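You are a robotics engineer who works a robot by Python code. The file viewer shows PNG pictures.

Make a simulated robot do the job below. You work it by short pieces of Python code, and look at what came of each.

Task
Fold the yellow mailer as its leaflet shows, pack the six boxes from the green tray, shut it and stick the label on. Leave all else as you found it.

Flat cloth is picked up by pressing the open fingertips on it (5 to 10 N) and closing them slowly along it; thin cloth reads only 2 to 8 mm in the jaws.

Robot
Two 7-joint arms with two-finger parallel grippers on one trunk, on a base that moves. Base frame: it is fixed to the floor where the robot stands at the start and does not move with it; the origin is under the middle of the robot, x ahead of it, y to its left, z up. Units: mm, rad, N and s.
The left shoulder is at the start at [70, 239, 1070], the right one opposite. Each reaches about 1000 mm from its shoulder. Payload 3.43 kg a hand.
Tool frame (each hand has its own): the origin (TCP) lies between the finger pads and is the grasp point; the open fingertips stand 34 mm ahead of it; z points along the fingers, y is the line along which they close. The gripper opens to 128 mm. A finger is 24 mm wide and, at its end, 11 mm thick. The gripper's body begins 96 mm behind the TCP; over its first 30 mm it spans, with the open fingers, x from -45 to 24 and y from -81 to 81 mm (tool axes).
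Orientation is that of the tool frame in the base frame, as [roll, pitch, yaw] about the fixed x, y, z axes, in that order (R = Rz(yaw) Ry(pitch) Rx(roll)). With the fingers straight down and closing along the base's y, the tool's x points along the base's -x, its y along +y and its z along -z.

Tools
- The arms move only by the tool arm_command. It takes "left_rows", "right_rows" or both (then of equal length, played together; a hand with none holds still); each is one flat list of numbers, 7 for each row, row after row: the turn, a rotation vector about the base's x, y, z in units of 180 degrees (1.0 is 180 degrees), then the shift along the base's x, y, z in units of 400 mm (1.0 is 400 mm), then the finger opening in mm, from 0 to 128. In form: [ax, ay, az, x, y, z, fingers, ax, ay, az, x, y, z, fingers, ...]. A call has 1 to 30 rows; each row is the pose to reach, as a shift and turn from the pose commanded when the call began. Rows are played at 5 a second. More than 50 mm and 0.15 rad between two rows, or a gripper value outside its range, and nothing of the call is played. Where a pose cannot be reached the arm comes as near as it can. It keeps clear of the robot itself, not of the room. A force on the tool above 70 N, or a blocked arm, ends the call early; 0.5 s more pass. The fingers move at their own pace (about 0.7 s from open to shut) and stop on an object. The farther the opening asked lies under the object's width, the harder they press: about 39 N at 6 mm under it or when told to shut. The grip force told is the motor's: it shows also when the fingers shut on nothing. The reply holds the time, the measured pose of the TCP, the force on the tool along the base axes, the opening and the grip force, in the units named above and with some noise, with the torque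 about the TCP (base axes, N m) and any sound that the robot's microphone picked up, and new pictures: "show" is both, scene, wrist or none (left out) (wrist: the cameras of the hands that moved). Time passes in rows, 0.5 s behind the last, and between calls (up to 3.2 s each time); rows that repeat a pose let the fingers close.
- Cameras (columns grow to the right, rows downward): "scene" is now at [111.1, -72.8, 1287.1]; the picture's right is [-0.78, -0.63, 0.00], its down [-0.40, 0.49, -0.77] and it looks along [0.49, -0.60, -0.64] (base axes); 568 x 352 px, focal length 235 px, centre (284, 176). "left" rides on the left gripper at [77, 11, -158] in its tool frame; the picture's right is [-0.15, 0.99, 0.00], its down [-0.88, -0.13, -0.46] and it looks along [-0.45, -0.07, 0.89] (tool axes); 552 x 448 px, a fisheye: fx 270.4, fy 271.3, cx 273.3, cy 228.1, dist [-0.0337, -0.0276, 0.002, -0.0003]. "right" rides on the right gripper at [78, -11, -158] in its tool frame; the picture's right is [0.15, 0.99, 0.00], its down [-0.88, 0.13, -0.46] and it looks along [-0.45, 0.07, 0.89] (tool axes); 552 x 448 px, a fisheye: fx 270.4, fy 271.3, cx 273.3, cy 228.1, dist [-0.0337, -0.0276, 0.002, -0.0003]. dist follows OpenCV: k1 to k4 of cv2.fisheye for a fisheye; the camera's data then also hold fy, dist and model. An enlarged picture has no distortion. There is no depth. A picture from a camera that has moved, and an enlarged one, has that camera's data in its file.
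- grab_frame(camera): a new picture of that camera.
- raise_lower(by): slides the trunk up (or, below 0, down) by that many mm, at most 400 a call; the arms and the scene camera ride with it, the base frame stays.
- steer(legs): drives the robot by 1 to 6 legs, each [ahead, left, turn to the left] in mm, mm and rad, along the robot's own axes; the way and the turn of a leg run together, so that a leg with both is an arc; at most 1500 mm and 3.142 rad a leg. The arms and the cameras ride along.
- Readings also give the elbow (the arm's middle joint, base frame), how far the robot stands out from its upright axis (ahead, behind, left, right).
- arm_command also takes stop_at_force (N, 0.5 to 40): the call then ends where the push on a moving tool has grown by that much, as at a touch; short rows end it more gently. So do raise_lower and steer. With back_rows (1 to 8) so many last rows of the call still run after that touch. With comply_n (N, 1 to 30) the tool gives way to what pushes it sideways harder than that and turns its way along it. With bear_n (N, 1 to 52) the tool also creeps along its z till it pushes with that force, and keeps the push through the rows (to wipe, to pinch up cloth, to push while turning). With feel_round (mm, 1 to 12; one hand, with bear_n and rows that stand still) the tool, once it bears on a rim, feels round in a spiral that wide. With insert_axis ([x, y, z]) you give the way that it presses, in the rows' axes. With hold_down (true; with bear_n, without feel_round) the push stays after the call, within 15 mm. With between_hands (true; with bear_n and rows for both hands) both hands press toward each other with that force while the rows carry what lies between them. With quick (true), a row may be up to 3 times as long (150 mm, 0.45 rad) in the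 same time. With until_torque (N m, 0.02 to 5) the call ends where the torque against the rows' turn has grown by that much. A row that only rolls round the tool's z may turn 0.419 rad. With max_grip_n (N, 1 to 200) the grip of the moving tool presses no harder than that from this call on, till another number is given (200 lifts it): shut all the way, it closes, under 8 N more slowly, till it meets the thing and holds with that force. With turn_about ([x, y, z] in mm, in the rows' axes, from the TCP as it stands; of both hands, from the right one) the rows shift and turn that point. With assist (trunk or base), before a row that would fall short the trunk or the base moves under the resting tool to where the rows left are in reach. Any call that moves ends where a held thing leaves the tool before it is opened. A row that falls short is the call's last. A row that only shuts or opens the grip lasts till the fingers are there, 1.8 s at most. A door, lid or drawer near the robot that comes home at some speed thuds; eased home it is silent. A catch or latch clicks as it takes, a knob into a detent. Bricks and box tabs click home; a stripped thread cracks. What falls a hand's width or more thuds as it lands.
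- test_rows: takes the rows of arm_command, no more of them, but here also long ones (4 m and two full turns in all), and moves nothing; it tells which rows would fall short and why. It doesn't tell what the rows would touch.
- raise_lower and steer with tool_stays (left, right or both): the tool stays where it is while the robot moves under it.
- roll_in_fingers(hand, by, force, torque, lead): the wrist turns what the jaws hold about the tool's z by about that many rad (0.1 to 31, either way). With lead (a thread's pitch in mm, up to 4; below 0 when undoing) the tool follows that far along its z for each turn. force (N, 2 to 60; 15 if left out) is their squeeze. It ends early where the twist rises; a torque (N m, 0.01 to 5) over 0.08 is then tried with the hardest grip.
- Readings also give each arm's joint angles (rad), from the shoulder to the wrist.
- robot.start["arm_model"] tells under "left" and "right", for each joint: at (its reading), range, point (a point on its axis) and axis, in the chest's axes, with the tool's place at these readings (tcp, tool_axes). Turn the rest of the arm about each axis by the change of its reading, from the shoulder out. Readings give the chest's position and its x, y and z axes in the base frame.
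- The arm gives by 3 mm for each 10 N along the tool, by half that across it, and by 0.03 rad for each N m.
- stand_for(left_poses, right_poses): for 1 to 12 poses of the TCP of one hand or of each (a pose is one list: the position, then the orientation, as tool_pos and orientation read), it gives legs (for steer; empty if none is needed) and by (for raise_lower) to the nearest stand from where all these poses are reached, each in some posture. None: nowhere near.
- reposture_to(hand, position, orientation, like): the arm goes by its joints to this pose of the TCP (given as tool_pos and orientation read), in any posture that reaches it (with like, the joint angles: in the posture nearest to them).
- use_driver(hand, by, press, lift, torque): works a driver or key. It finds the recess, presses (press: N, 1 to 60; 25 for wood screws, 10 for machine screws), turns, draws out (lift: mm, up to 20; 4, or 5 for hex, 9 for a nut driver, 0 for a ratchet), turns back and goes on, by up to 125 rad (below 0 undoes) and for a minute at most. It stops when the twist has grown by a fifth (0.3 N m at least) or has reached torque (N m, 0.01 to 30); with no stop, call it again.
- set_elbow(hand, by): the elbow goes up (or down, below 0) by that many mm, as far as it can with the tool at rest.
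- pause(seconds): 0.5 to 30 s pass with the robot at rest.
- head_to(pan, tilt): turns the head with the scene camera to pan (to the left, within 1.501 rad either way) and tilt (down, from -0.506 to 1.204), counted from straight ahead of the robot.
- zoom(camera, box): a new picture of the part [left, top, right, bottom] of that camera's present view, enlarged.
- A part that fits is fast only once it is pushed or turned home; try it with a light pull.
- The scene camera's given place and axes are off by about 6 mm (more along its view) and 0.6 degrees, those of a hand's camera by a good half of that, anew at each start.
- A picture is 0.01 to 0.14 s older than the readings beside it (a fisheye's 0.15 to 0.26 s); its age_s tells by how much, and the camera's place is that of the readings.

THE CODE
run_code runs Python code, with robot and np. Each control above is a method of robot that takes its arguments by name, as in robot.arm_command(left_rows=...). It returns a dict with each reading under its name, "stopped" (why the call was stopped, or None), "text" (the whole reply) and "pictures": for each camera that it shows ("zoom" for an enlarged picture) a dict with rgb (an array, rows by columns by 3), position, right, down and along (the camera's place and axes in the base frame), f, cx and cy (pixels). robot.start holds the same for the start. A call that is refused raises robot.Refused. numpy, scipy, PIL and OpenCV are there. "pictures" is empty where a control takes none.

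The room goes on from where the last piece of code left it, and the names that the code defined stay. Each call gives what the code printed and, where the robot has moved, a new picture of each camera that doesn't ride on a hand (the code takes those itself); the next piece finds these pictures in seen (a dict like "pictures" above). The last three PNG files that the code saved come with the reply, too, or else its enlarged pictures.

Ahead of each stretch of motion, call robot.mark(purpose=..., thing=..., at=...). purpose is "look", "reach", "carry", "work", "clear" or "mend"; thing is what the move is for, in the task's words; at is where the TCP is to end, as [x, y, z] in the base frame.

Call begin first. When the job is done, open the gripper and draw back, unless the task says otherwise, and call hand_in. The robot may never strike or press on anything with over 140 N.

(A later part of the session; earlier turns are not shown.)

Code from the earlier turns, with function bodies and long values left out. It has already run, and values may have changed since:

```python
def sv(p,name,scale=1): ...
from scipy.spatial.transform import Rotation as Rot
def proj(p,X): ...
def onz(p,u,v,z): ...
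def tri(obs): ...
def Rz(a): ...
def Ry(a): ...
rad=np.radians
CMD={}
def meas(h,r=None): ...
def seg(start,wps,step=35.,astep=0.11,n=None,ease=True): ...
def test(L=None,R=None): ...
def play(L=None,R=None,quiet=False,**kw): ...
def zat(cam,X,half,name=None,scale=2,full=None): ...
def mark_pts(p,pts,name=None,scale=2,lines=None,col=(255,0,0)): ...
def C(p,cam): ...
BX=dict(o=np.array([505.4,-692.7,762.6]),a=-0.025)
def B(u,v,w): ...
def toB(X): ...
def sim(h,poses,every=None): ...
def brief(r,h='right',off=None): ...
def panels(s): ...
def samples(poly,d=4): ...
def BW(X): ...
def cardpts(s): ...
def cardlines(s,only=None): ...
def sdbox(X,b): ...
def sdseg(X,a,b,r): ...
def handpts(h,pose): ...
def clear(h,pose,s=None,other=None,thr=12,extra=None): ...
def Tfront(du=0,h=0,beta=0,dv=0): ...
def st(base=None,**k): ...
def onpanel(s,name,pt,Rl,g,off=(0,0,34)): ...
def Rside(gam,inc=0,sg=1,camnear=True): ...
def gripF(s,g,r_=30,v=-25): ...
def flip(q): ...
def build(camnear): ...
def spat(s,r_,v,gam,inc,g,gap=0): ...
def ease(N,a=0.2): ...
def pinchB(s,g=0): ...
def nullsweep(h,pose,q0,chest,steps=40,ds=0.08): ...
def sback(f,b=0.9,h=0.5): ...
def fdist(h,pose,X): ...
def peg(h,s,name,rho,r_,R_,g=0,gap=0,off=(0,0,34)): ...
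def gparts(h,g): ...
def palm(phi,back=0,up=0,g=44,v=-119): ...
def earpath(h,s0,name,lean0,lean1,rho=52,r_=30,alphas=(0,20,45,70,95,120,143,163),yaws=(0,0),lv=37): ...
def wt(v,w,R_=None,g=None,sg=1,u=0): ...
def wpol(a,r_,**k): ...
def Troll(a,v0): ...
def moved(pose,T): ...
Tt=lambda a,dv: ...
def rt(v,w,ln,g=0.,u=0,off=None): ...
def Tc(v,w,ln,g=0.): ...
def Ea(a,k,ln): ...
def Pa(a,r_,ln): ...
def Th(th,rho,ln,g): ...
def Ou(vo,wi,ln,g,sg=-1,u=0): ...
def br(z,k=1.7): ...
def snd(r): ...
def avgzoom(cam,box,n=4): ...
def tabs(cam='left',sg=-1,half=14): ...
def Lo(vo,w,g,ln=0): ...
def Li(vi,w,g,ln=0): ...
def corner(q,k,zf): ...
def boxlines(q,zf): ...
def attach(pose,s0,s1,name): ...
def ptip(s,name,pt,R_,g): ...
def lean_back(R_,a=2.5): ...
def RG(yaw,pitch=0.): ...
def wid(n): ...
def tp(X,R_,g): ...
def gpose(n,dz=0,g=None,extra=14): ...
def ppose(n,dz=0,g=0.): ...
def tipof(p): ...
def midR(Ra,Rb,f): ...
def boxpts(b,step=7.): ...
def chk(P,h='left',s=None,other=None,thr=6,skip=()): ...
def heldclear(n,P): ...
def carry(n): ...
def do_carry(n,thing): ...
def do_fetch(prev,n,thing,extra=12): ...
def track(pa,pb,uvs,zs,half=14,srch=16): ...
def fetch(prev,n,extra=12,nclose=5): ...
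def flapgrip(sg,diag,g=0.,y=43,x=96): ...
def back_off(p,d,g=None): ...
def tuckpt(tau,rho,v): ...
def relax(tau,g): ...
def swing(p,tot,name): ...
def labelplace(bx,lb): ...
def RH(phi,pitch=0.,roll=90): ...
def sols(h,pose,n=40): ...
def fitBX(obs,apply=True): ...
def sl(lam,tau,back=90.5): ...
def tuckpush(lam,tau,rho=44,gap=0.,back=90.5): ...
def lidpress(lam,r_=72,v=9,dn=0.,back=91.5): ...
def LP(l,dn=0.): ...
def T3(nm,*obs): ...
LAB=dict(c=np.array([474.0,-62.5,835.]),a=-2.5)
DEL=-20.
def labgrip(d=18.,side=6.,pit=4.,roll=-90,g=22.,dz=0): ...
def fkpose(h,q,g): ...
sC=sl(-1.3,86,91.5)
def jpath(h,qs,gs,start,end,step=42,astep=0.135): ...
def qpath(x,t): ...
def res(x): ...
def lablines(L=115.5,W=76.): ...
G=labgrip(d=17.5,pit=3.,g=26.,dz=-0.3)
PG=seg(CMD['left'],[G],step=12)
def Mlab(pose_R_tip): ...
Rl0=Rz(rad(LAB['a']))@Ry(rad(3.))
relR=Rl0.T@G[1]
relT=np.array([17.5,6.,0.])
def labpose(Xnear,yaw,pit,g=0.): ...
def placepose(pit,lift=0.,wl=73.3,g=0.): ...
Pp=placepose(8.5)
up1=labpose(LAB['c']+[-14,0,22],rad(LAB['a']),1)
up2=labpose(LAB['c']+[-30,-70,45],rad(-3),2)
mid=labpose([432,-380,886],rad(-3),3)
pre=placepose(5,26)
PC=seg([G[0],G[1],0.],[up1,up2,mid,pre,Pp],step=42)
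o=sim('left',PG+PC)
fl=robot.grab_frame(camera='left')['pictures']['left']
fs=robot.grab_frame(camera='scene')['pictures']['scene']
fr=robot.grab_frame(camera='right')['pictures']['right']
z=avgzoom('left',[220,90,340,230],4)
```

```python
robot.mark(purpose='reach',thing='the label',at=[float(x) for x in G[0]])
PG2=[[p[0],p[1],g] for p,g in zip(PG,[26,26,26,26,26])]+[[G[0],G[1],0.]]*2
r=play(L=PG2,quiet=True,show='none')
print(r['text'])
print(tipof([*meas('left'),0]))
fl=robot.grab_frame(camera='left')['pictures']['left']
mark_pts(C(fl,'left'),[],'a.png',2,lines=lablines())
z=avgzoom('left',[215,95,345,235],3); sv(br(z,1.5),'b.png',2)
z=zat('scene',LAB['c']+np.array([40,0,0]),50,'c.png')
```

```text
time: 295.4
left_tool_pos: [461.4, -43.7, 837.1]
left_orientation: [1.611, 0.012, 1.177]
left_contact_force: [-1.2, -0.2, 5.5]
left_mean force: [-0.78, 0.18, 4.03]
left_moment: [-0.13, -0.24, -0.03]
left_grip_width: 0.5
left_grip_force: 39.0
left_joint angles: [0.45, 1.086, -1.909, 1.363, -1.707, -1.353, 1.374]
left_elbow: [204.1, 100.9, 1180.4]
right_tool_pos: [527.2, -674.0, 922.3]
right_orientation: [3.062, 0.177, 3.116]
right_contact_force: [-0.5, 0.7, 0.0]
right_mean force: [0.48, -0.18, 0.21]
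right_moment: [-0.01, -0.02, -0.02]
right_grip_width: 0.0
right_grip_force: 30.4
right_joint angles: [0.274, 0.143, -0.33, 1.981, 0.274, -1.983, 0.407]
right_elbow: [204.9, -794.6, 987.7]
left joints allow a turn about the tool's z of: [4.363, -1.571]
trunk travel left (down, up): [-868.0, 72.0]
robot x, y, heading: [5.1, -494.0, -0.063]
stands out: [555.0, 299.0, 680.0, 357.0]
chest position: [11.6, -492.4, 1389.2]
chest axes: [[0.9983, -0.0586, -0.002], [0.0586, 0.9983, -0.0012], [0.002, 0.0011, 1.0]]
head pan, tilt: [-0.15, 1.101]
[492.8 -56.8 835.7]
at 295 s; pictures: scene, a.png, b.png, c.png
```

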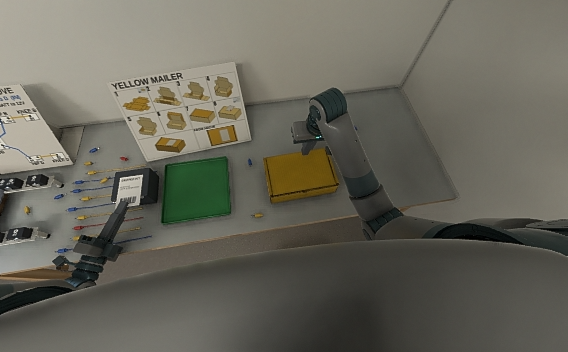

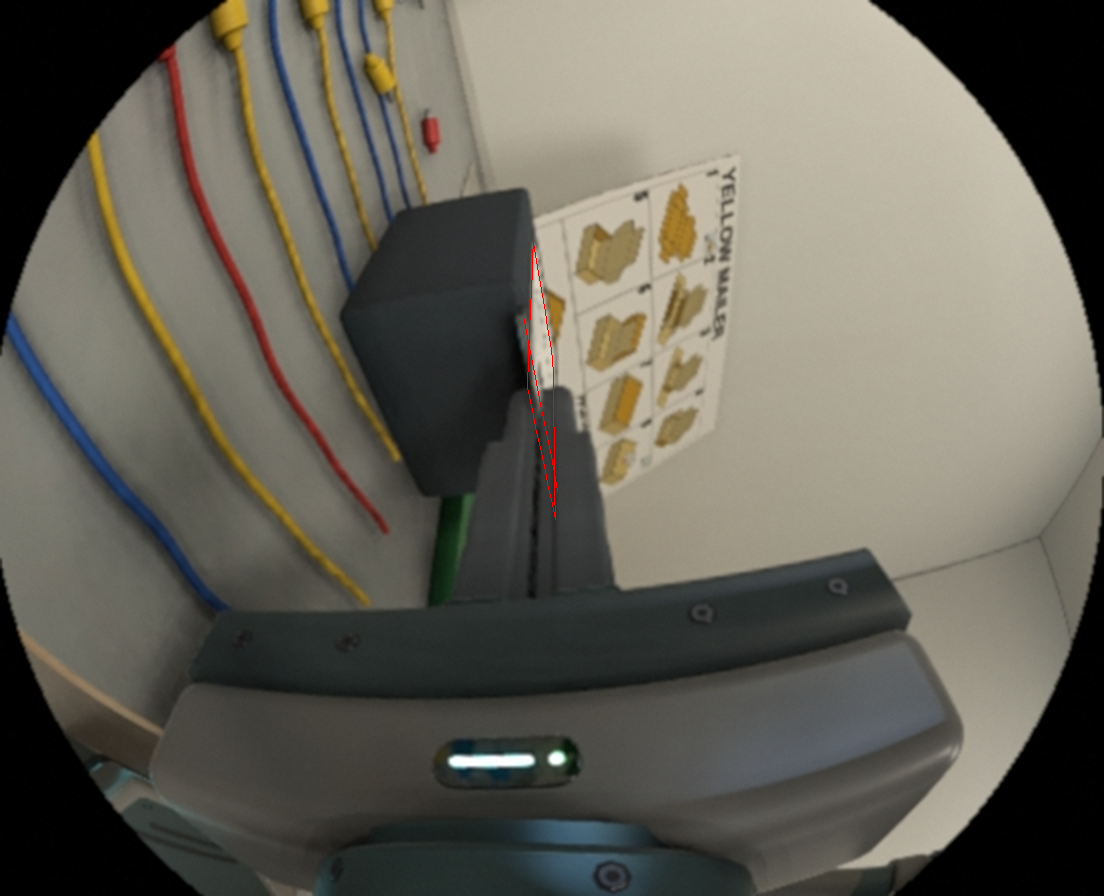

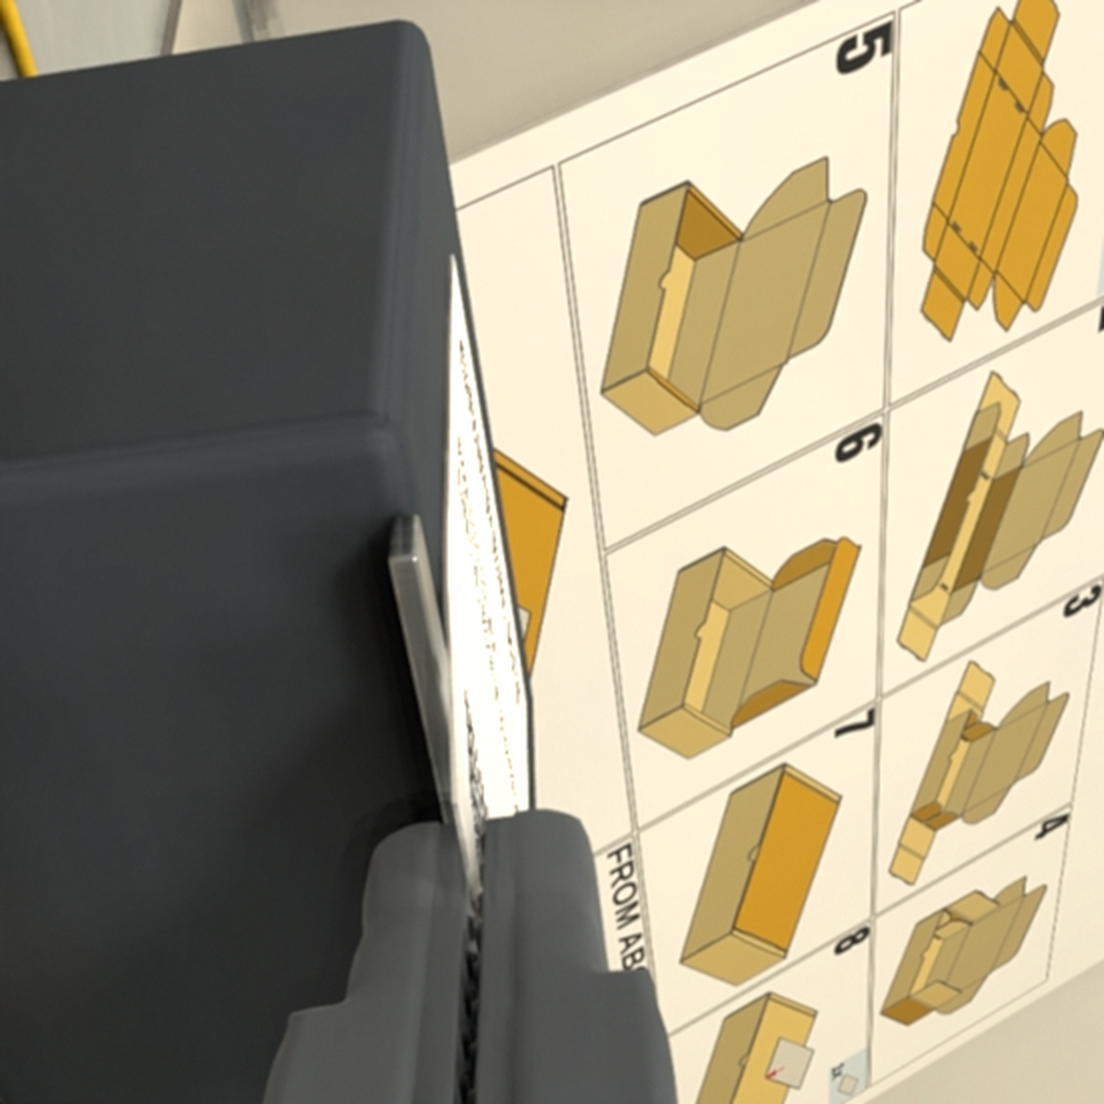

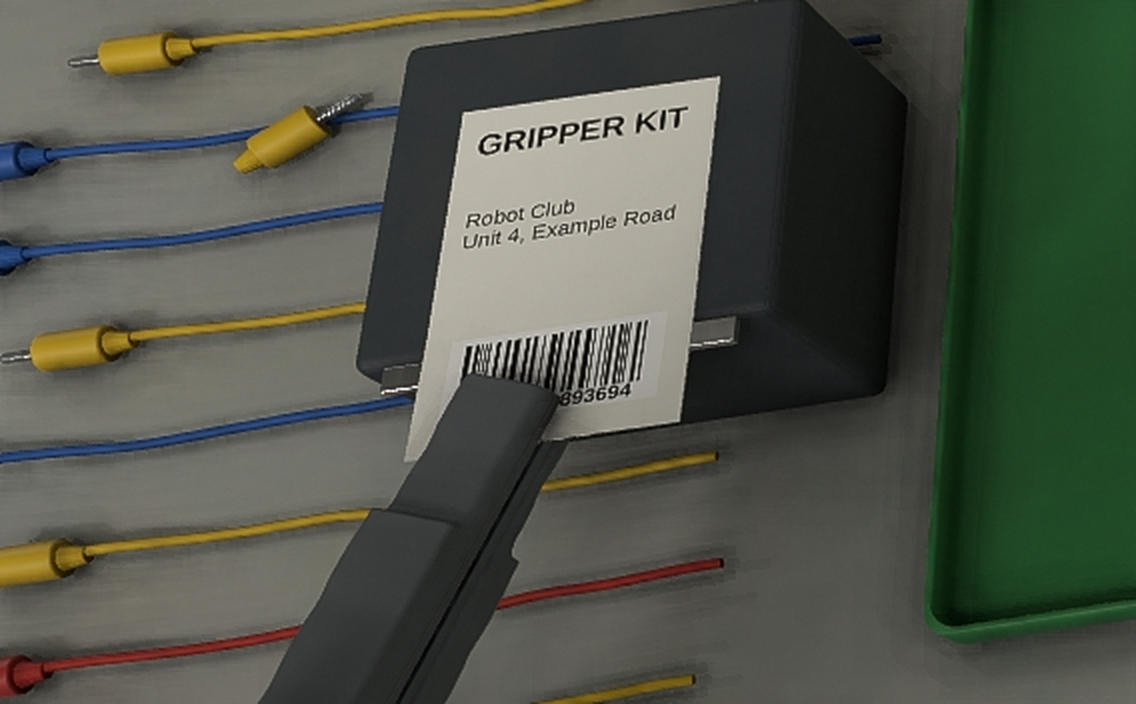

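```python
robot.mark(purpose='carry',thing='the label',at=[float(x) for x in Pp[0]])
P1=seg(CMD['left'],[up1],step=8)
print(len(P1))
r=play(L=P1,quiet=True,show='none',stop_at_force=18)
print(r['text'][:700], r['stopped'])
print(tipof([*meas('left'),0]))
fl=robot.grab_frame(camera='left')['pictures']['left']
z=avgzoom('left',[205,85,355,235],3); sv(br(z,1.5),'b.png',2)
z=zat('scene',LAB['c']+np.array([40,0,10]),50,'c.png')
```

```text
5
time: 297.1
left_tool_pos: [445.5, -44.2, 857.1]
left_orientation: [1.59, 0.003, 1.18]
left_contact_force: [0.1, 0.2, 0.6]
left_moment: [0.0, 0.02, 0.0]
left_grip_width: 0.5
left_grip_force: 39.5
left_joint angles: [0.457, 1.126, -1.936, 1.438, -1.707, -1.391, 1.326]
left_elbow: [198.0, 112.1, 1192.2]
right_tool_pos: [527.6, -673.9, 922.3]
right_orientation: [3.062, 0.177, 3.116]
right_contact_force: [0.5, 0.4, -0.2]
right_moment: [0.02, -0.03, -0.02]
right_grip_width: 0.0
right_grip_force: 30.0
right_joint angles: [0.274, 0.143, -0.33, 1.983, 0.274, -1.986, 0.407]
right_elbow: [206.5, -794.8, 989.6]
left joints allow a turn about the tool's z of: [4.363, -1.571]
trunk travel left (down, up) None
[476.9 -57.2 856.4]
at 297 s; pictures: scene, b.png, c.png
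```

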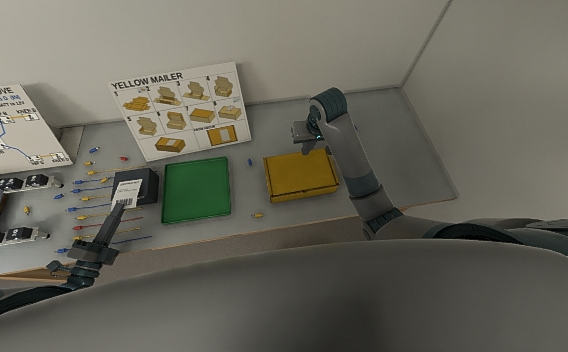

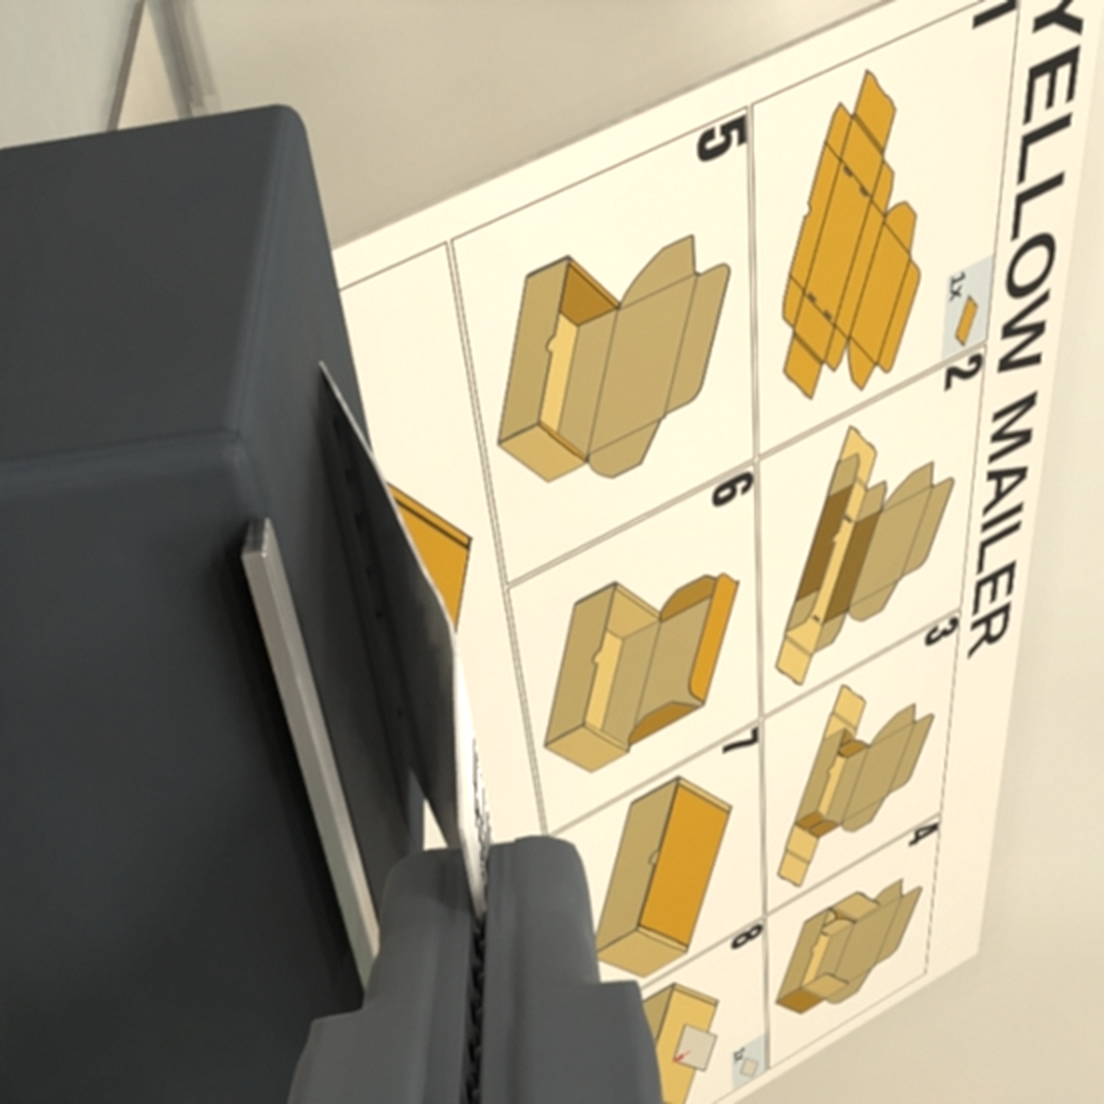

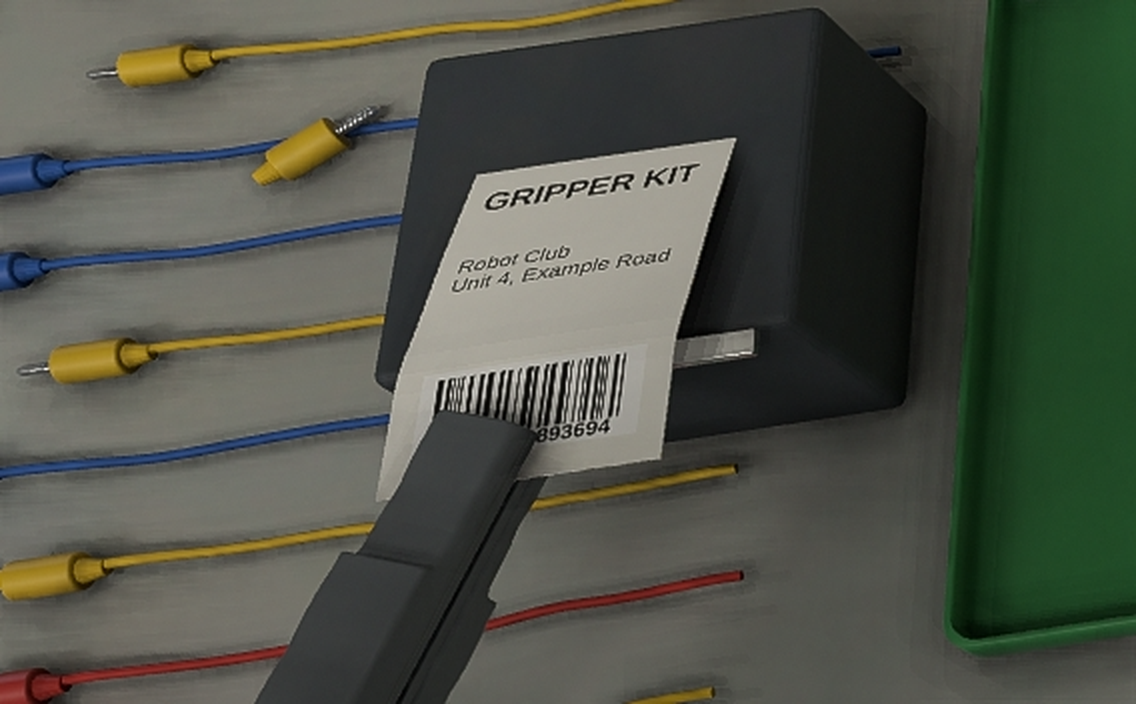

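```python
zl=avgzoom('left',[205,85,355,235],3); zs=zat('scene',LAB['c']+np.array([40,0,10]),50)
def labframe():
    p,R=meas('left'); Rl=R@relR.T; Xn=p+R@np.array([0,0,34.])-Rl@relT
    return Xn,Rl
def labshape(Xn,Rl,a1,a2,sl=38.5,W=76.):
    pts=[np.zeros(3),np.array([sl,0,0])]
    pts.append(pts[-1]+sl*np.array([np.cos(rad(a1)),0,-np.sin(rad(a1))]))
    pts.append(pts[-1]+sl*np.array([np.cos(rad(a1+a2)),0,-np.sin(rad(a1+a2))]))
    Lf=[Xn+Rl@(q+[0,W/2,0]) for q in pts]; Rt=[Xn+Rl@(q+[0,-W/2,0]) for q in pts]
    return Lf,Rt
def lablines2(Xn,Rl,a1,a2):
    Lf,Rt=labshape(Xn,Rl,a1,a2); return [Lf,Rt]+[[a,b] for a,b in zip(Lf,Rt)]
Xn,Rl=labframe(); print(Xn,Rot.from_matrix(Rl).as_euler('xyz',degrees=True))
for a in [(14,2)]:
    print(labshape(Xn,Rl,*a))
    mark_pts(C(br(zl,1.5),'left'),[],'a.png',2,lines=lablines2(Xn,Rl,*a))
    mark_pts(C(zs,'scene'),[],'b.png',2,lines=lablines2(Xn,Rl,*a))
```

```text
[459.2 -62.4 856.8] [ 0.2  1.1 -2.4]
([array([460.8, -24.4, 856.9]), array([499.2, -26.1, 856.2]), array([536.4, -27.6, 846.1]), array([573.2, -29.1, 834.8])], [array([ 457.6, -100.4,  856.6]), array([ 496.1, -102. ,  855.9]), array([ 533.2, -103.5,  845.9]), array([ 570. , -105. ,  834.5])])
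at 297 s; pictures: a.png, b.png
```

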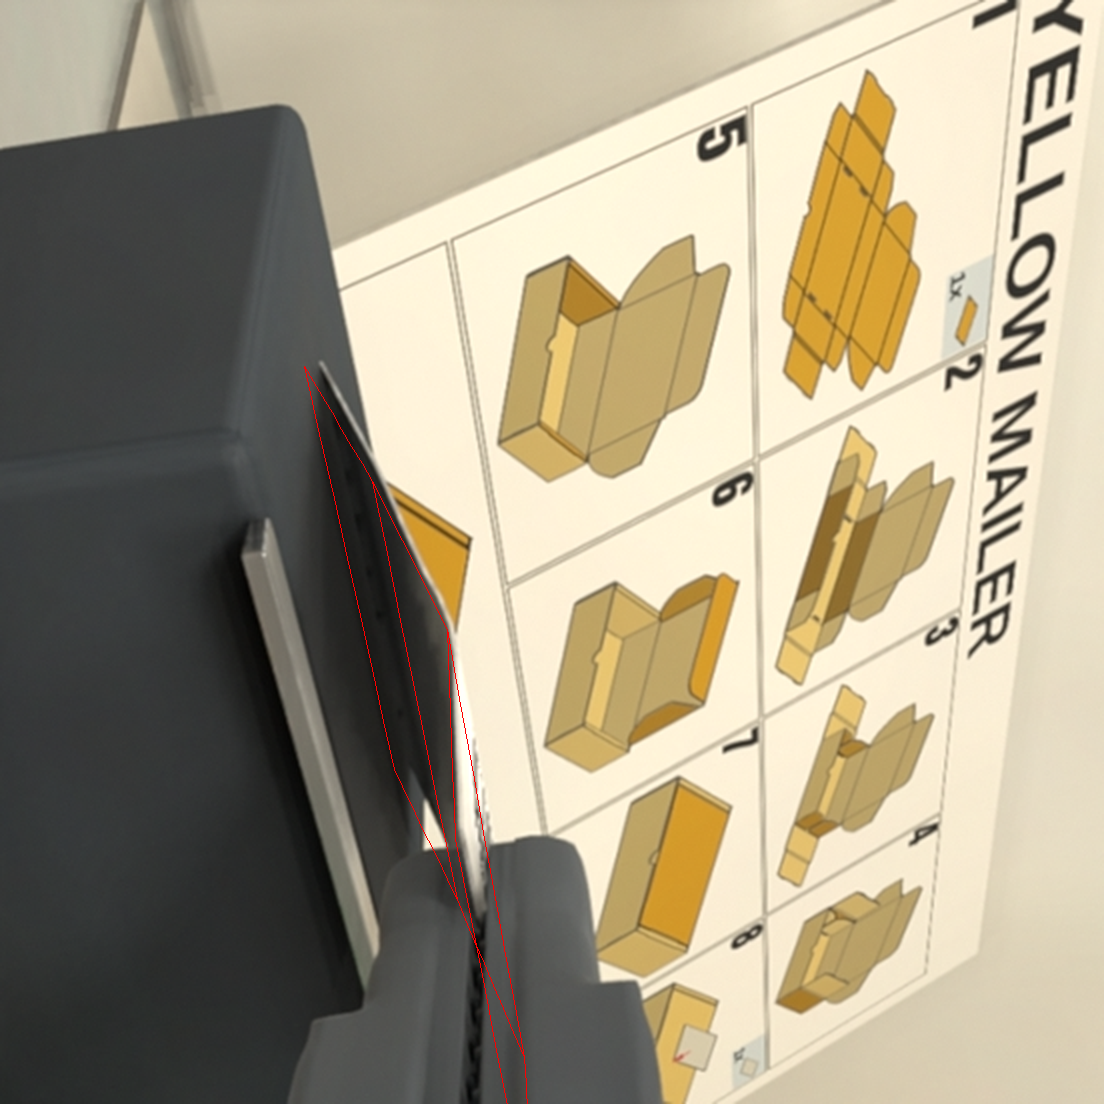

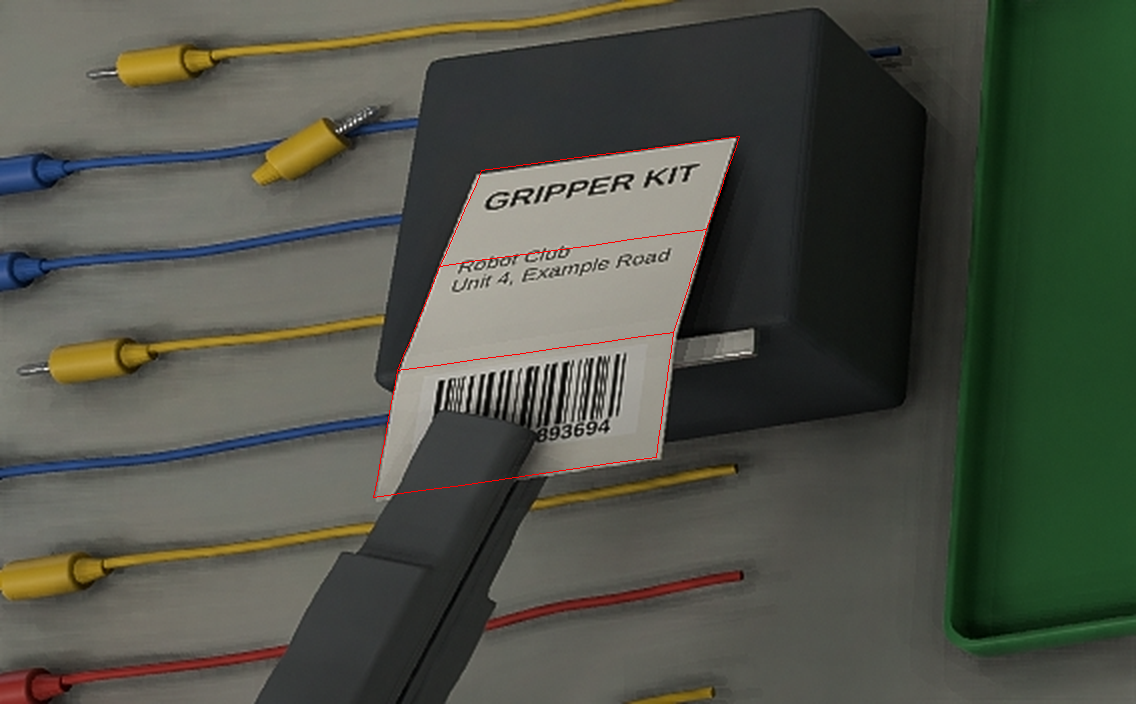

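```python
def farpose(pit,lift,a1=12.,a2=3.,uf=57.7,vf=-20.,wl=73.3,dyaw=0.,g=0.):
    Rl=Rz(BX['a']+rad(dyaw))@Ry(rad(pit))
    Lf,Rt=labshape(np.zeros(3),Rl,a1,a2); fm=(Lf[3]+Rt[3])/2
    Xn=B(uf,vf,wl+0.4+lift)-fm
    return tp(Xn+Rl@relT,Rl@relR,g)
pre=farpose(7.,17.,dyaw=-0.7)
print(tipof(pre),toB(tipof(pre)))
up2b=[up2[0]+np.array([0,0,3.]),up2[1],0.]; midb=[mid[0]+np.array([4,0,6.]),mid[1],0.]
PC2=seg(CMD['left'],[up2b,midb,pre],step=38)
for p in PC2: print(tipof(p))
test(L=PC2)
```

```text
[ 459.3 -664.   882.5] [-35.2 -12.9 120.2]
[475.9 -63.8 859.7]
[470.2 -83.6 869.1]
[ 463.2 -114.7  880.4]
[ 460.5 -147.9  883.9]
[ 458.6 -182.   886.1]
[ 457.  -216.7  887.9]
[ 455.7 -251.8  889.2]
[ 454.8 -287.2  890.2]
[ 454.1 -322.7  890.8]
[ 453.8 -357.9  891.1]
[ 453.8 -392.8  890.9]
[ 453.9 -427.5  890.5]
[ 454.2 -462.3  890. ]
[ 454.6 -497.1  889.3]
[ 455.1 -531.9  888.4]
[ 455.9 -566.6  887.3]
[ 456.9 -601.4  885.8]
[ 458.1 -635.   884.2]
[ 459.  -656.8  883. ]
[ 459.3 -664.   882.5]
every row is in reach
at 297 s; pictures: scene
```

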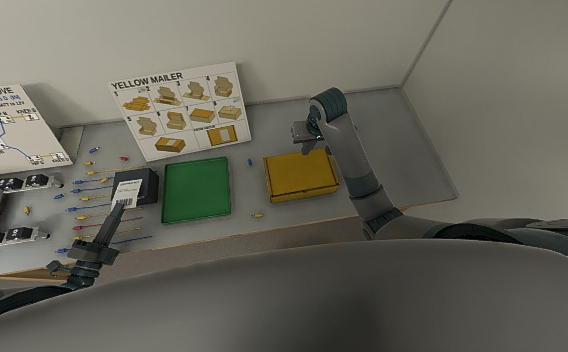

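```python
robot.mark(purpose='carry',thing='the label',at=[float(x) for x in pre[0]])
r=play(L=PC2,quiet=True,show='none')
print(r['text'][:620], r['stopped'])
print(toB(tipof([*meas('left'),0])))
Xn,Rl=labframe()
tgt=[[B(57.7,18,73.3),B(57.7,-58,73.3),B(-57.7,-58,73.3),B(-57.7,18,73.3),B(57.7,18,73.3)]]
zr=zat('right',B(0,-20,90),110); zs=zat('scene',B(0,-20,80),50); zl=zat('left',B(10,-20,95),80)
for z,c,n in ((zr,'right','a.png'),(zs,'scene','b.png'),(zl,'left','c.png')):
    mark_pts(C(br(z,1.3),c),[],n,2,lines=lablines2(Xn,Rl,12,3)+tgt)
```

```text
time: 302.2
left_tool_pos: [427.2, -650.6, 885.9]
left_orientation: [1.689, 0.034, 1.198]
left_contact_force: [-0.4, -0.1, 0.5]
left_moment: [0.03, -0.02, -0.04]
left_grip_width: 0.5
left_grip_force: 39.2
left_joint angles: [0.386, 0.147, -1.723, 1.634, -1.119, -1.353, 0.143]
left_elbow: [250.7, -237.7, 989.6]
right_tool_pos: [526.8, -675.4, 922.1]
right_orientation: [3.06, 0.178, 3.115]
right_contact_force: [0.5, 0.1, 0.3]
right_moment: [-0.02, -0.03, 0.0]
right_grip_width: 0.0
right_grip_force: 30.3
right_joint angles: [0.274, 0.143, -0.332, 1.983, 0.272, -1.986, 0.407]
right_elbow: [208.5, -795.8, 989.2]
left  None
[-35.9 -11.9 119.6]
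at 302 s; pictures: scene, a.png, b.png, c.png
```

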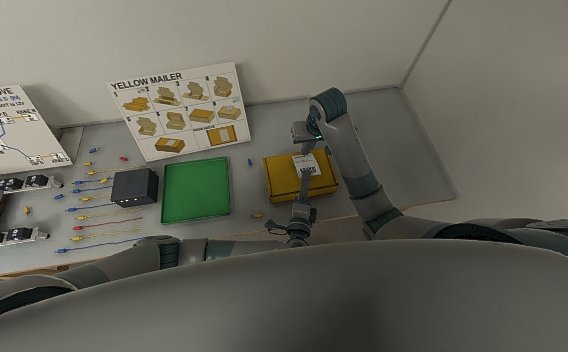

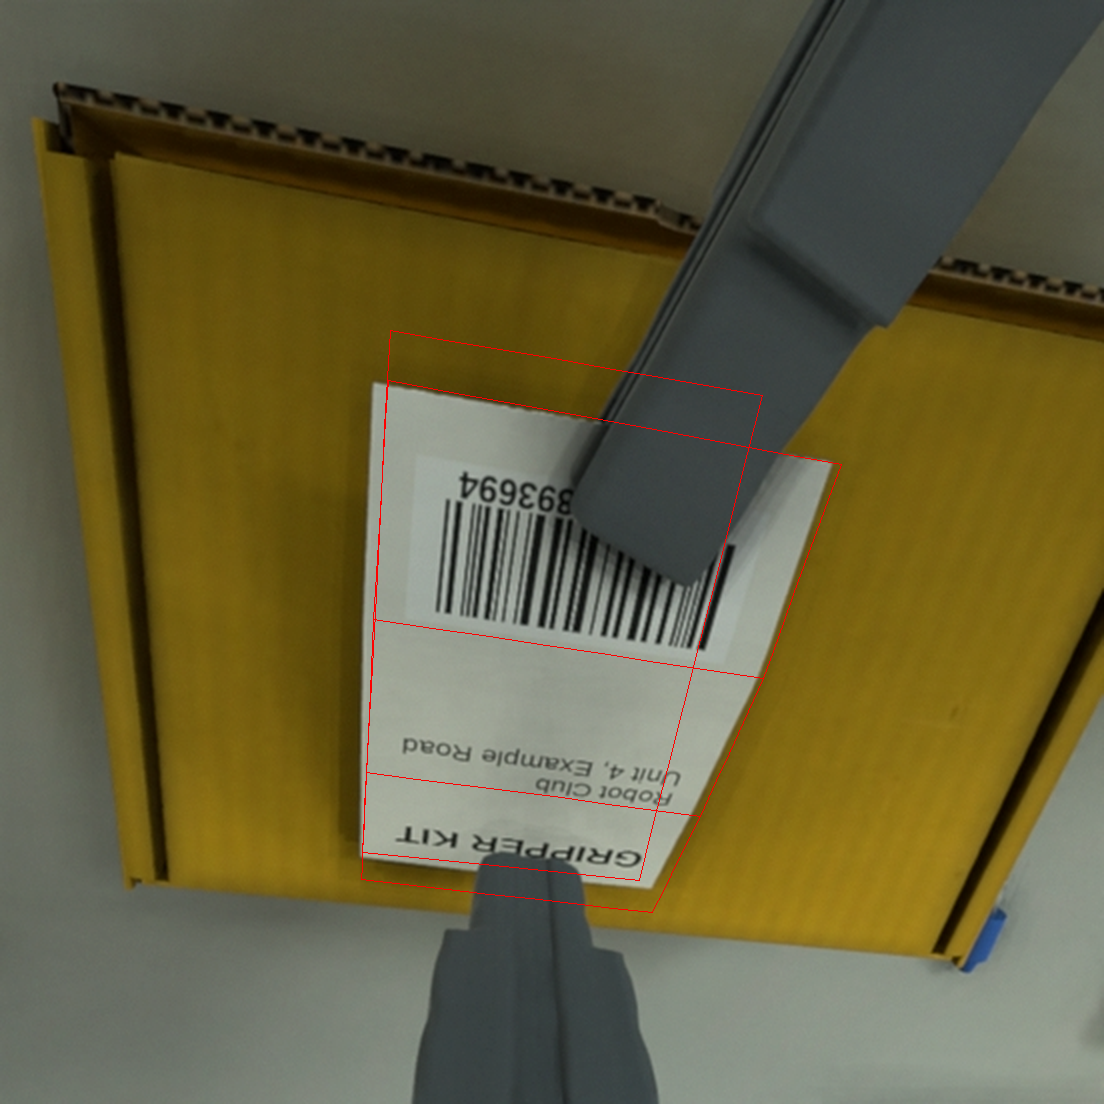

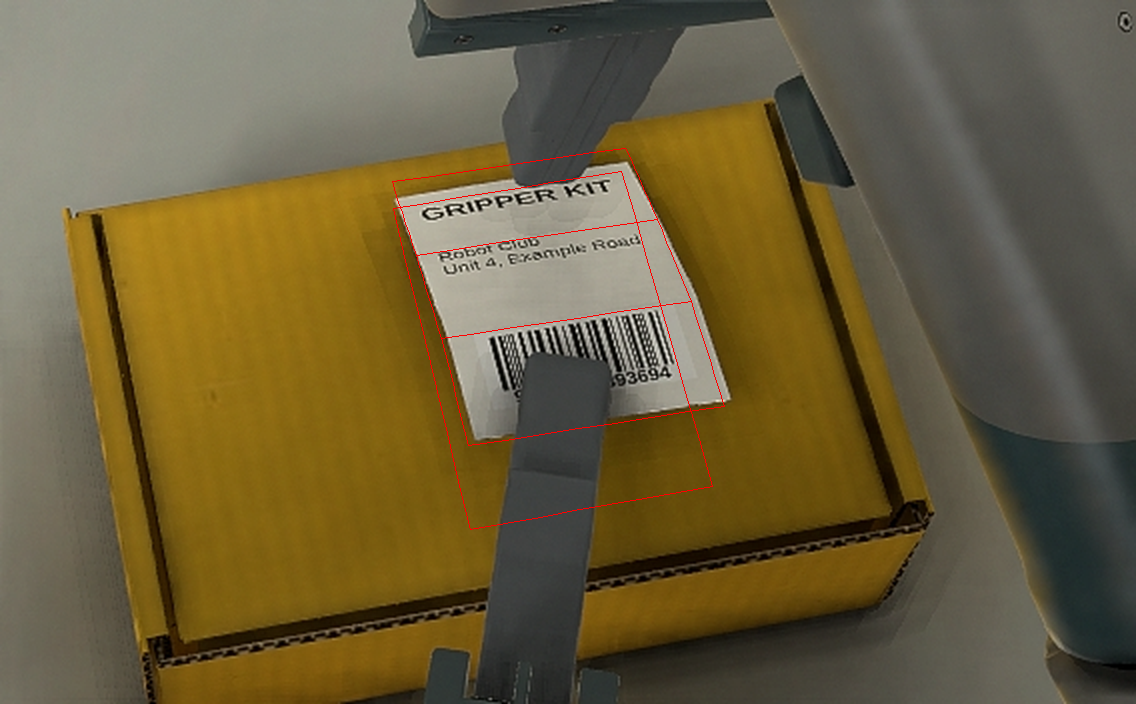

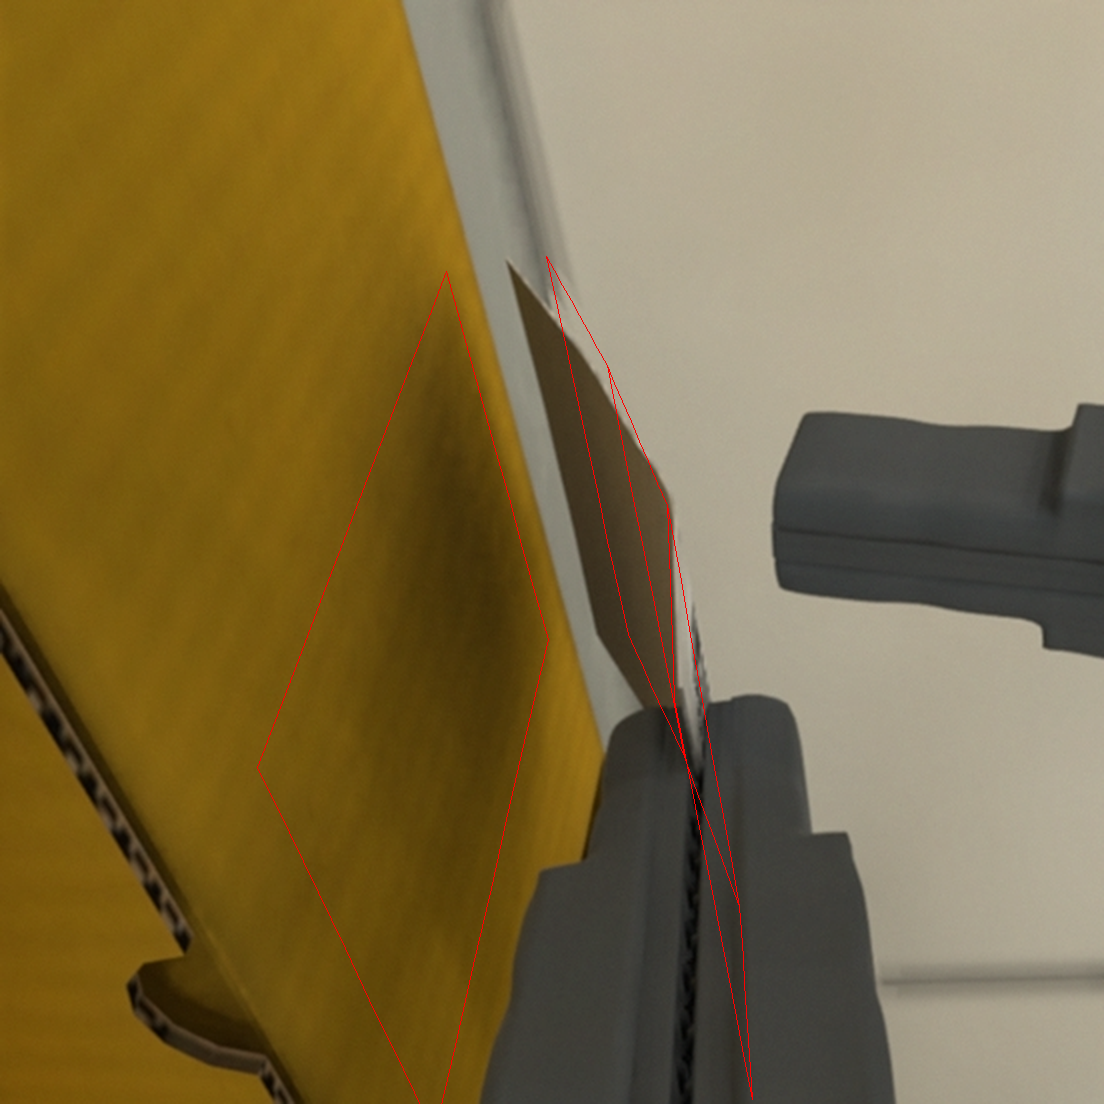

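```python
from scipy.optimize import least_squares
cr,cs,cl=C(zr,'right'),C(zs,'scene'),C(zl,'left')
h=lambda c,u,v:(c,u/2,v/2)
pts={'nr':[h(cr,373,382),h(cs,731,399)],'nl':[h(cr,833,463),h(cs,475,440)],'fr':[h(cr,360,857),h(cs,627,162),h(cl,597,633)],'fl':[h(cr,651,888),h(cs,395,198),h(cl,507,260)],
'lidFR':[h(cr,115,153),h(cs,889,515)],'lidBR':[h(cr,167,881),h(cs,764,100)],'lidBL':[h(cr,933,951),h(cs,103,213)]}
for k,o in pts.items():
    X,e=tri(o); print(k,toB(X),np.round(e,1))
for k,(u,v) in dict(BL=(103,213),BR=(764,100),FL=(186,641),FR=(889,515)).items(): print('scene',k,toB(onz(cs,u/2,v/2,762.3+(73.5 if k[0]=='B' else 71))))
for k,(u,v) in dict(BL=(933,951),BR=(167,881),FR=(115,153)).items(): print('right',k,toB(onz(cr,u/2,v/2,762.3+(73.5 if k[0]=='B' else 71))))
def model(x):
    Rl2=Rl@Rz(rad(x[3])); return labshape(Xn+Rl@x[:3],Rl2,x[4],x[5])
def res(x):
    Lf,Rt=model(x); M={'nr':Rt[0],'nl':Lf[0],'fr':Rt[3],'fl':Lf[3]}; out=[]
    for k in M:
        for c,u,v in pts[k]: out+=list((proj(c,M[k])-[u,v])*np.linalg.norm(M[k]-np.array(c['position']))/c['f'])
    out+=list((proj(cl,Lf[1])-[669/2,497/2])*0.3)
    return np.array(out)
f=least_squares(res,[0,0,0,0,16,5]); print(f.x,np.abs(f.fun).max()); xfit=f.x
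Lf,Rt=model(f.x); print([toB(q) for q in Lf],[toB(q) for q in Rt])
print(Rot.from_matrix(Rz(-BX['a'])@Rl@Rz(rad(f.x[3]))).as_euler('xyz',degrees=True))
```

```text
nr [-53.5 -57.5 124.3] [0.3 0.3]
nl [-52.7  18.4 124.3] [0.4 0.4]
fr [ 55.  -57.3  83.2] [1.4 0.5 1.8]
fl [54.8 19.1 84.1] [1.  0.8 1.2]
lidFR [ -76.5 -108.2   72.1] [0.5 0.5]
lidBR [  71.1 -108.5   78.1] [1.5 1.5]
lidBL [ 71.2 110.3  75.7] [0.9 0.9]
scene BL [ 73.6 110.2  73.5]
scene BR [  75.5 -110.7   73.5]
scene FL [-76.4 109.   71. ]
scene FR [ -76.1 -109.1   71. ]
right BL [ 71.5 111.5  73.5]
right BR [  72.3 -109.2   73.5]
right FR [ -76.5 -107.9   71. ]
[ 0.8 -1.6  0.6  0.8 19.   0. ] 2.0524321448836926
[array([-52.5,  18.8, 122.5]), array([-14.2,  18.7, 117.8]), array([ 20.4,  18.8, 100.9]), array([55. , 18.9, 84.1])] [array([-52.6, -57.2, 121.8]), array([-14.4, -57.3, 117.1]), array([ 20.2, -57.2, 100.2]), array([ 54.8, -57.1,  83.3])]
[ 0.6  7.  -0.1]
at 302 s; pictures: none, as the robot has not moved
```

```python
pL,RL=meas('left'); errL=pL-CMD['left'][0]
nearB=toB((Lf[0]+Rt[0])/2); print(nearB,errL)
RL0=CMD['left'][1]; nearW=(Lf[0]+Rt[0])/2
offN=RL0.T@(nearW-CMD['left'][0])   # label's near edge as seen from the commanded pose
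def lpose(hh,pit,uf=56.5,g=0.):
    un=uf-np.sqrt(76.9**2-hh**2)-38.5*np.cos(rad(pit)); wn=73.8+hh+38.5*np.sin(rad(pit))
    Rn=Rz(BX['a'])@Ry(rad(pit-7))@Rz(-BX['a'])@RL0
    return [B(un,-20,wn)-Rn@offN,Rn,g]
W=[lpose(33.5,7),lpose(23,7.8),lpose(12,8.5)]
PL=seg(CMD['left'],W,step=4.5)
for p in PL: print(toB(tipof(p)))
pR,RR=meas('right'); errR=tipof([pR,RR,0])-tipof(CMD['right']); print('right tip',toB(tipof([pR,RR,0])),errR)
A0=tp(B(45,-14,82)-errR,CMD['right'][1],0.)
PR=seg(CMD['right'],[A0],n=len(PL))
for p in PR: print(toB(tipof(p)))
test(L=PL,R=PR)
```

```text
[-52.5 -19.2 122.2] [-0.7  1.1 -0.5]
[-34.7 -13.  119. ]
[-33.9 -13.4 115.6]
[-33.6 -13.6 111.9]
[-33.8 -13.6 108.3]
[-35.3 -13.6 104.8]
[-37.2 -13.6 101.2]
[-38.3 -13.6  97.6]
[-39.3 -13.6  93.8]
[-40.  -13.6  90.4]
[-40.2 -13.6  89.1]
right tip [ 38.5 -20.8 126.4] [ 2.5 -0.9 -1.6]
[ 36.3 -19.7 126.3]
[ 37.  -19.  121.5]
[ 37.7 -18.2 116.2]
[ 38.5 -17.4 111. ]
[ 39.3 -16.6 105.8]
[ 40.  -15.8 100.5]
[ 40.8 -15.   95.3]
[ 41.6 -14.2  90.1]
[ 42.3 -13.4  85.3]
[ 42.5 -13.2  83.6]
every row is in reach
at 302 s; pictures: scene
```

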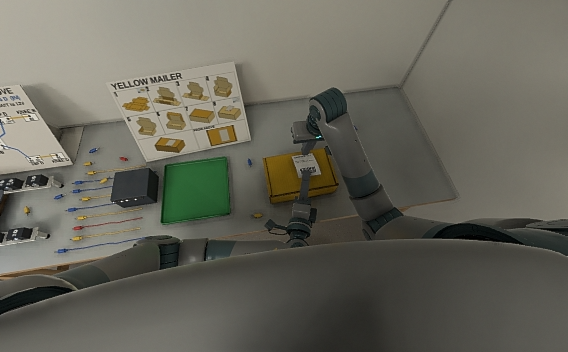

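```python
A0=tp(B(45,-14,84)-errR,CMD['right'][1],0.)
PR=seg(CMD['right'],[A0],n=len(PL))
robot.mark(purpose='carry',thing='the label',at=[float(x) for x in PL[-1][0]])
r=play(L=PL,R=PR,quiet=True,show='none')
brief(r,'left',[0,0,34]); brief(r,'right',[0,0,34])
zr=zat('right',B(0,-20,75),110); zs=zat('scene',B(0,-20,75),50); zl=zat('left',B(10,-20,80),80)
for z,c,n in ((zr,'right','a.png'),(zs,'scene','b.png'),(zl,'left','c.png')):
    mark_pts(C(br(z,1.3),c),[],n,2,lines=tgt)
```

```text
t 305.7 left tipB [-41.6 -14.7  88.3] F_B [0.6 0.7 0.1] M [-0. -0.  0.] w 0.5 38.9  []
t 305.7 right tipB [ 41.4 -12.   83.6] F_B [-0.6 -0.3 -0.6] M [ 0. -0. -0.] w 0.0 29.9  []
at 306 s; pictures: scene, a.png, b.png, c.png
```

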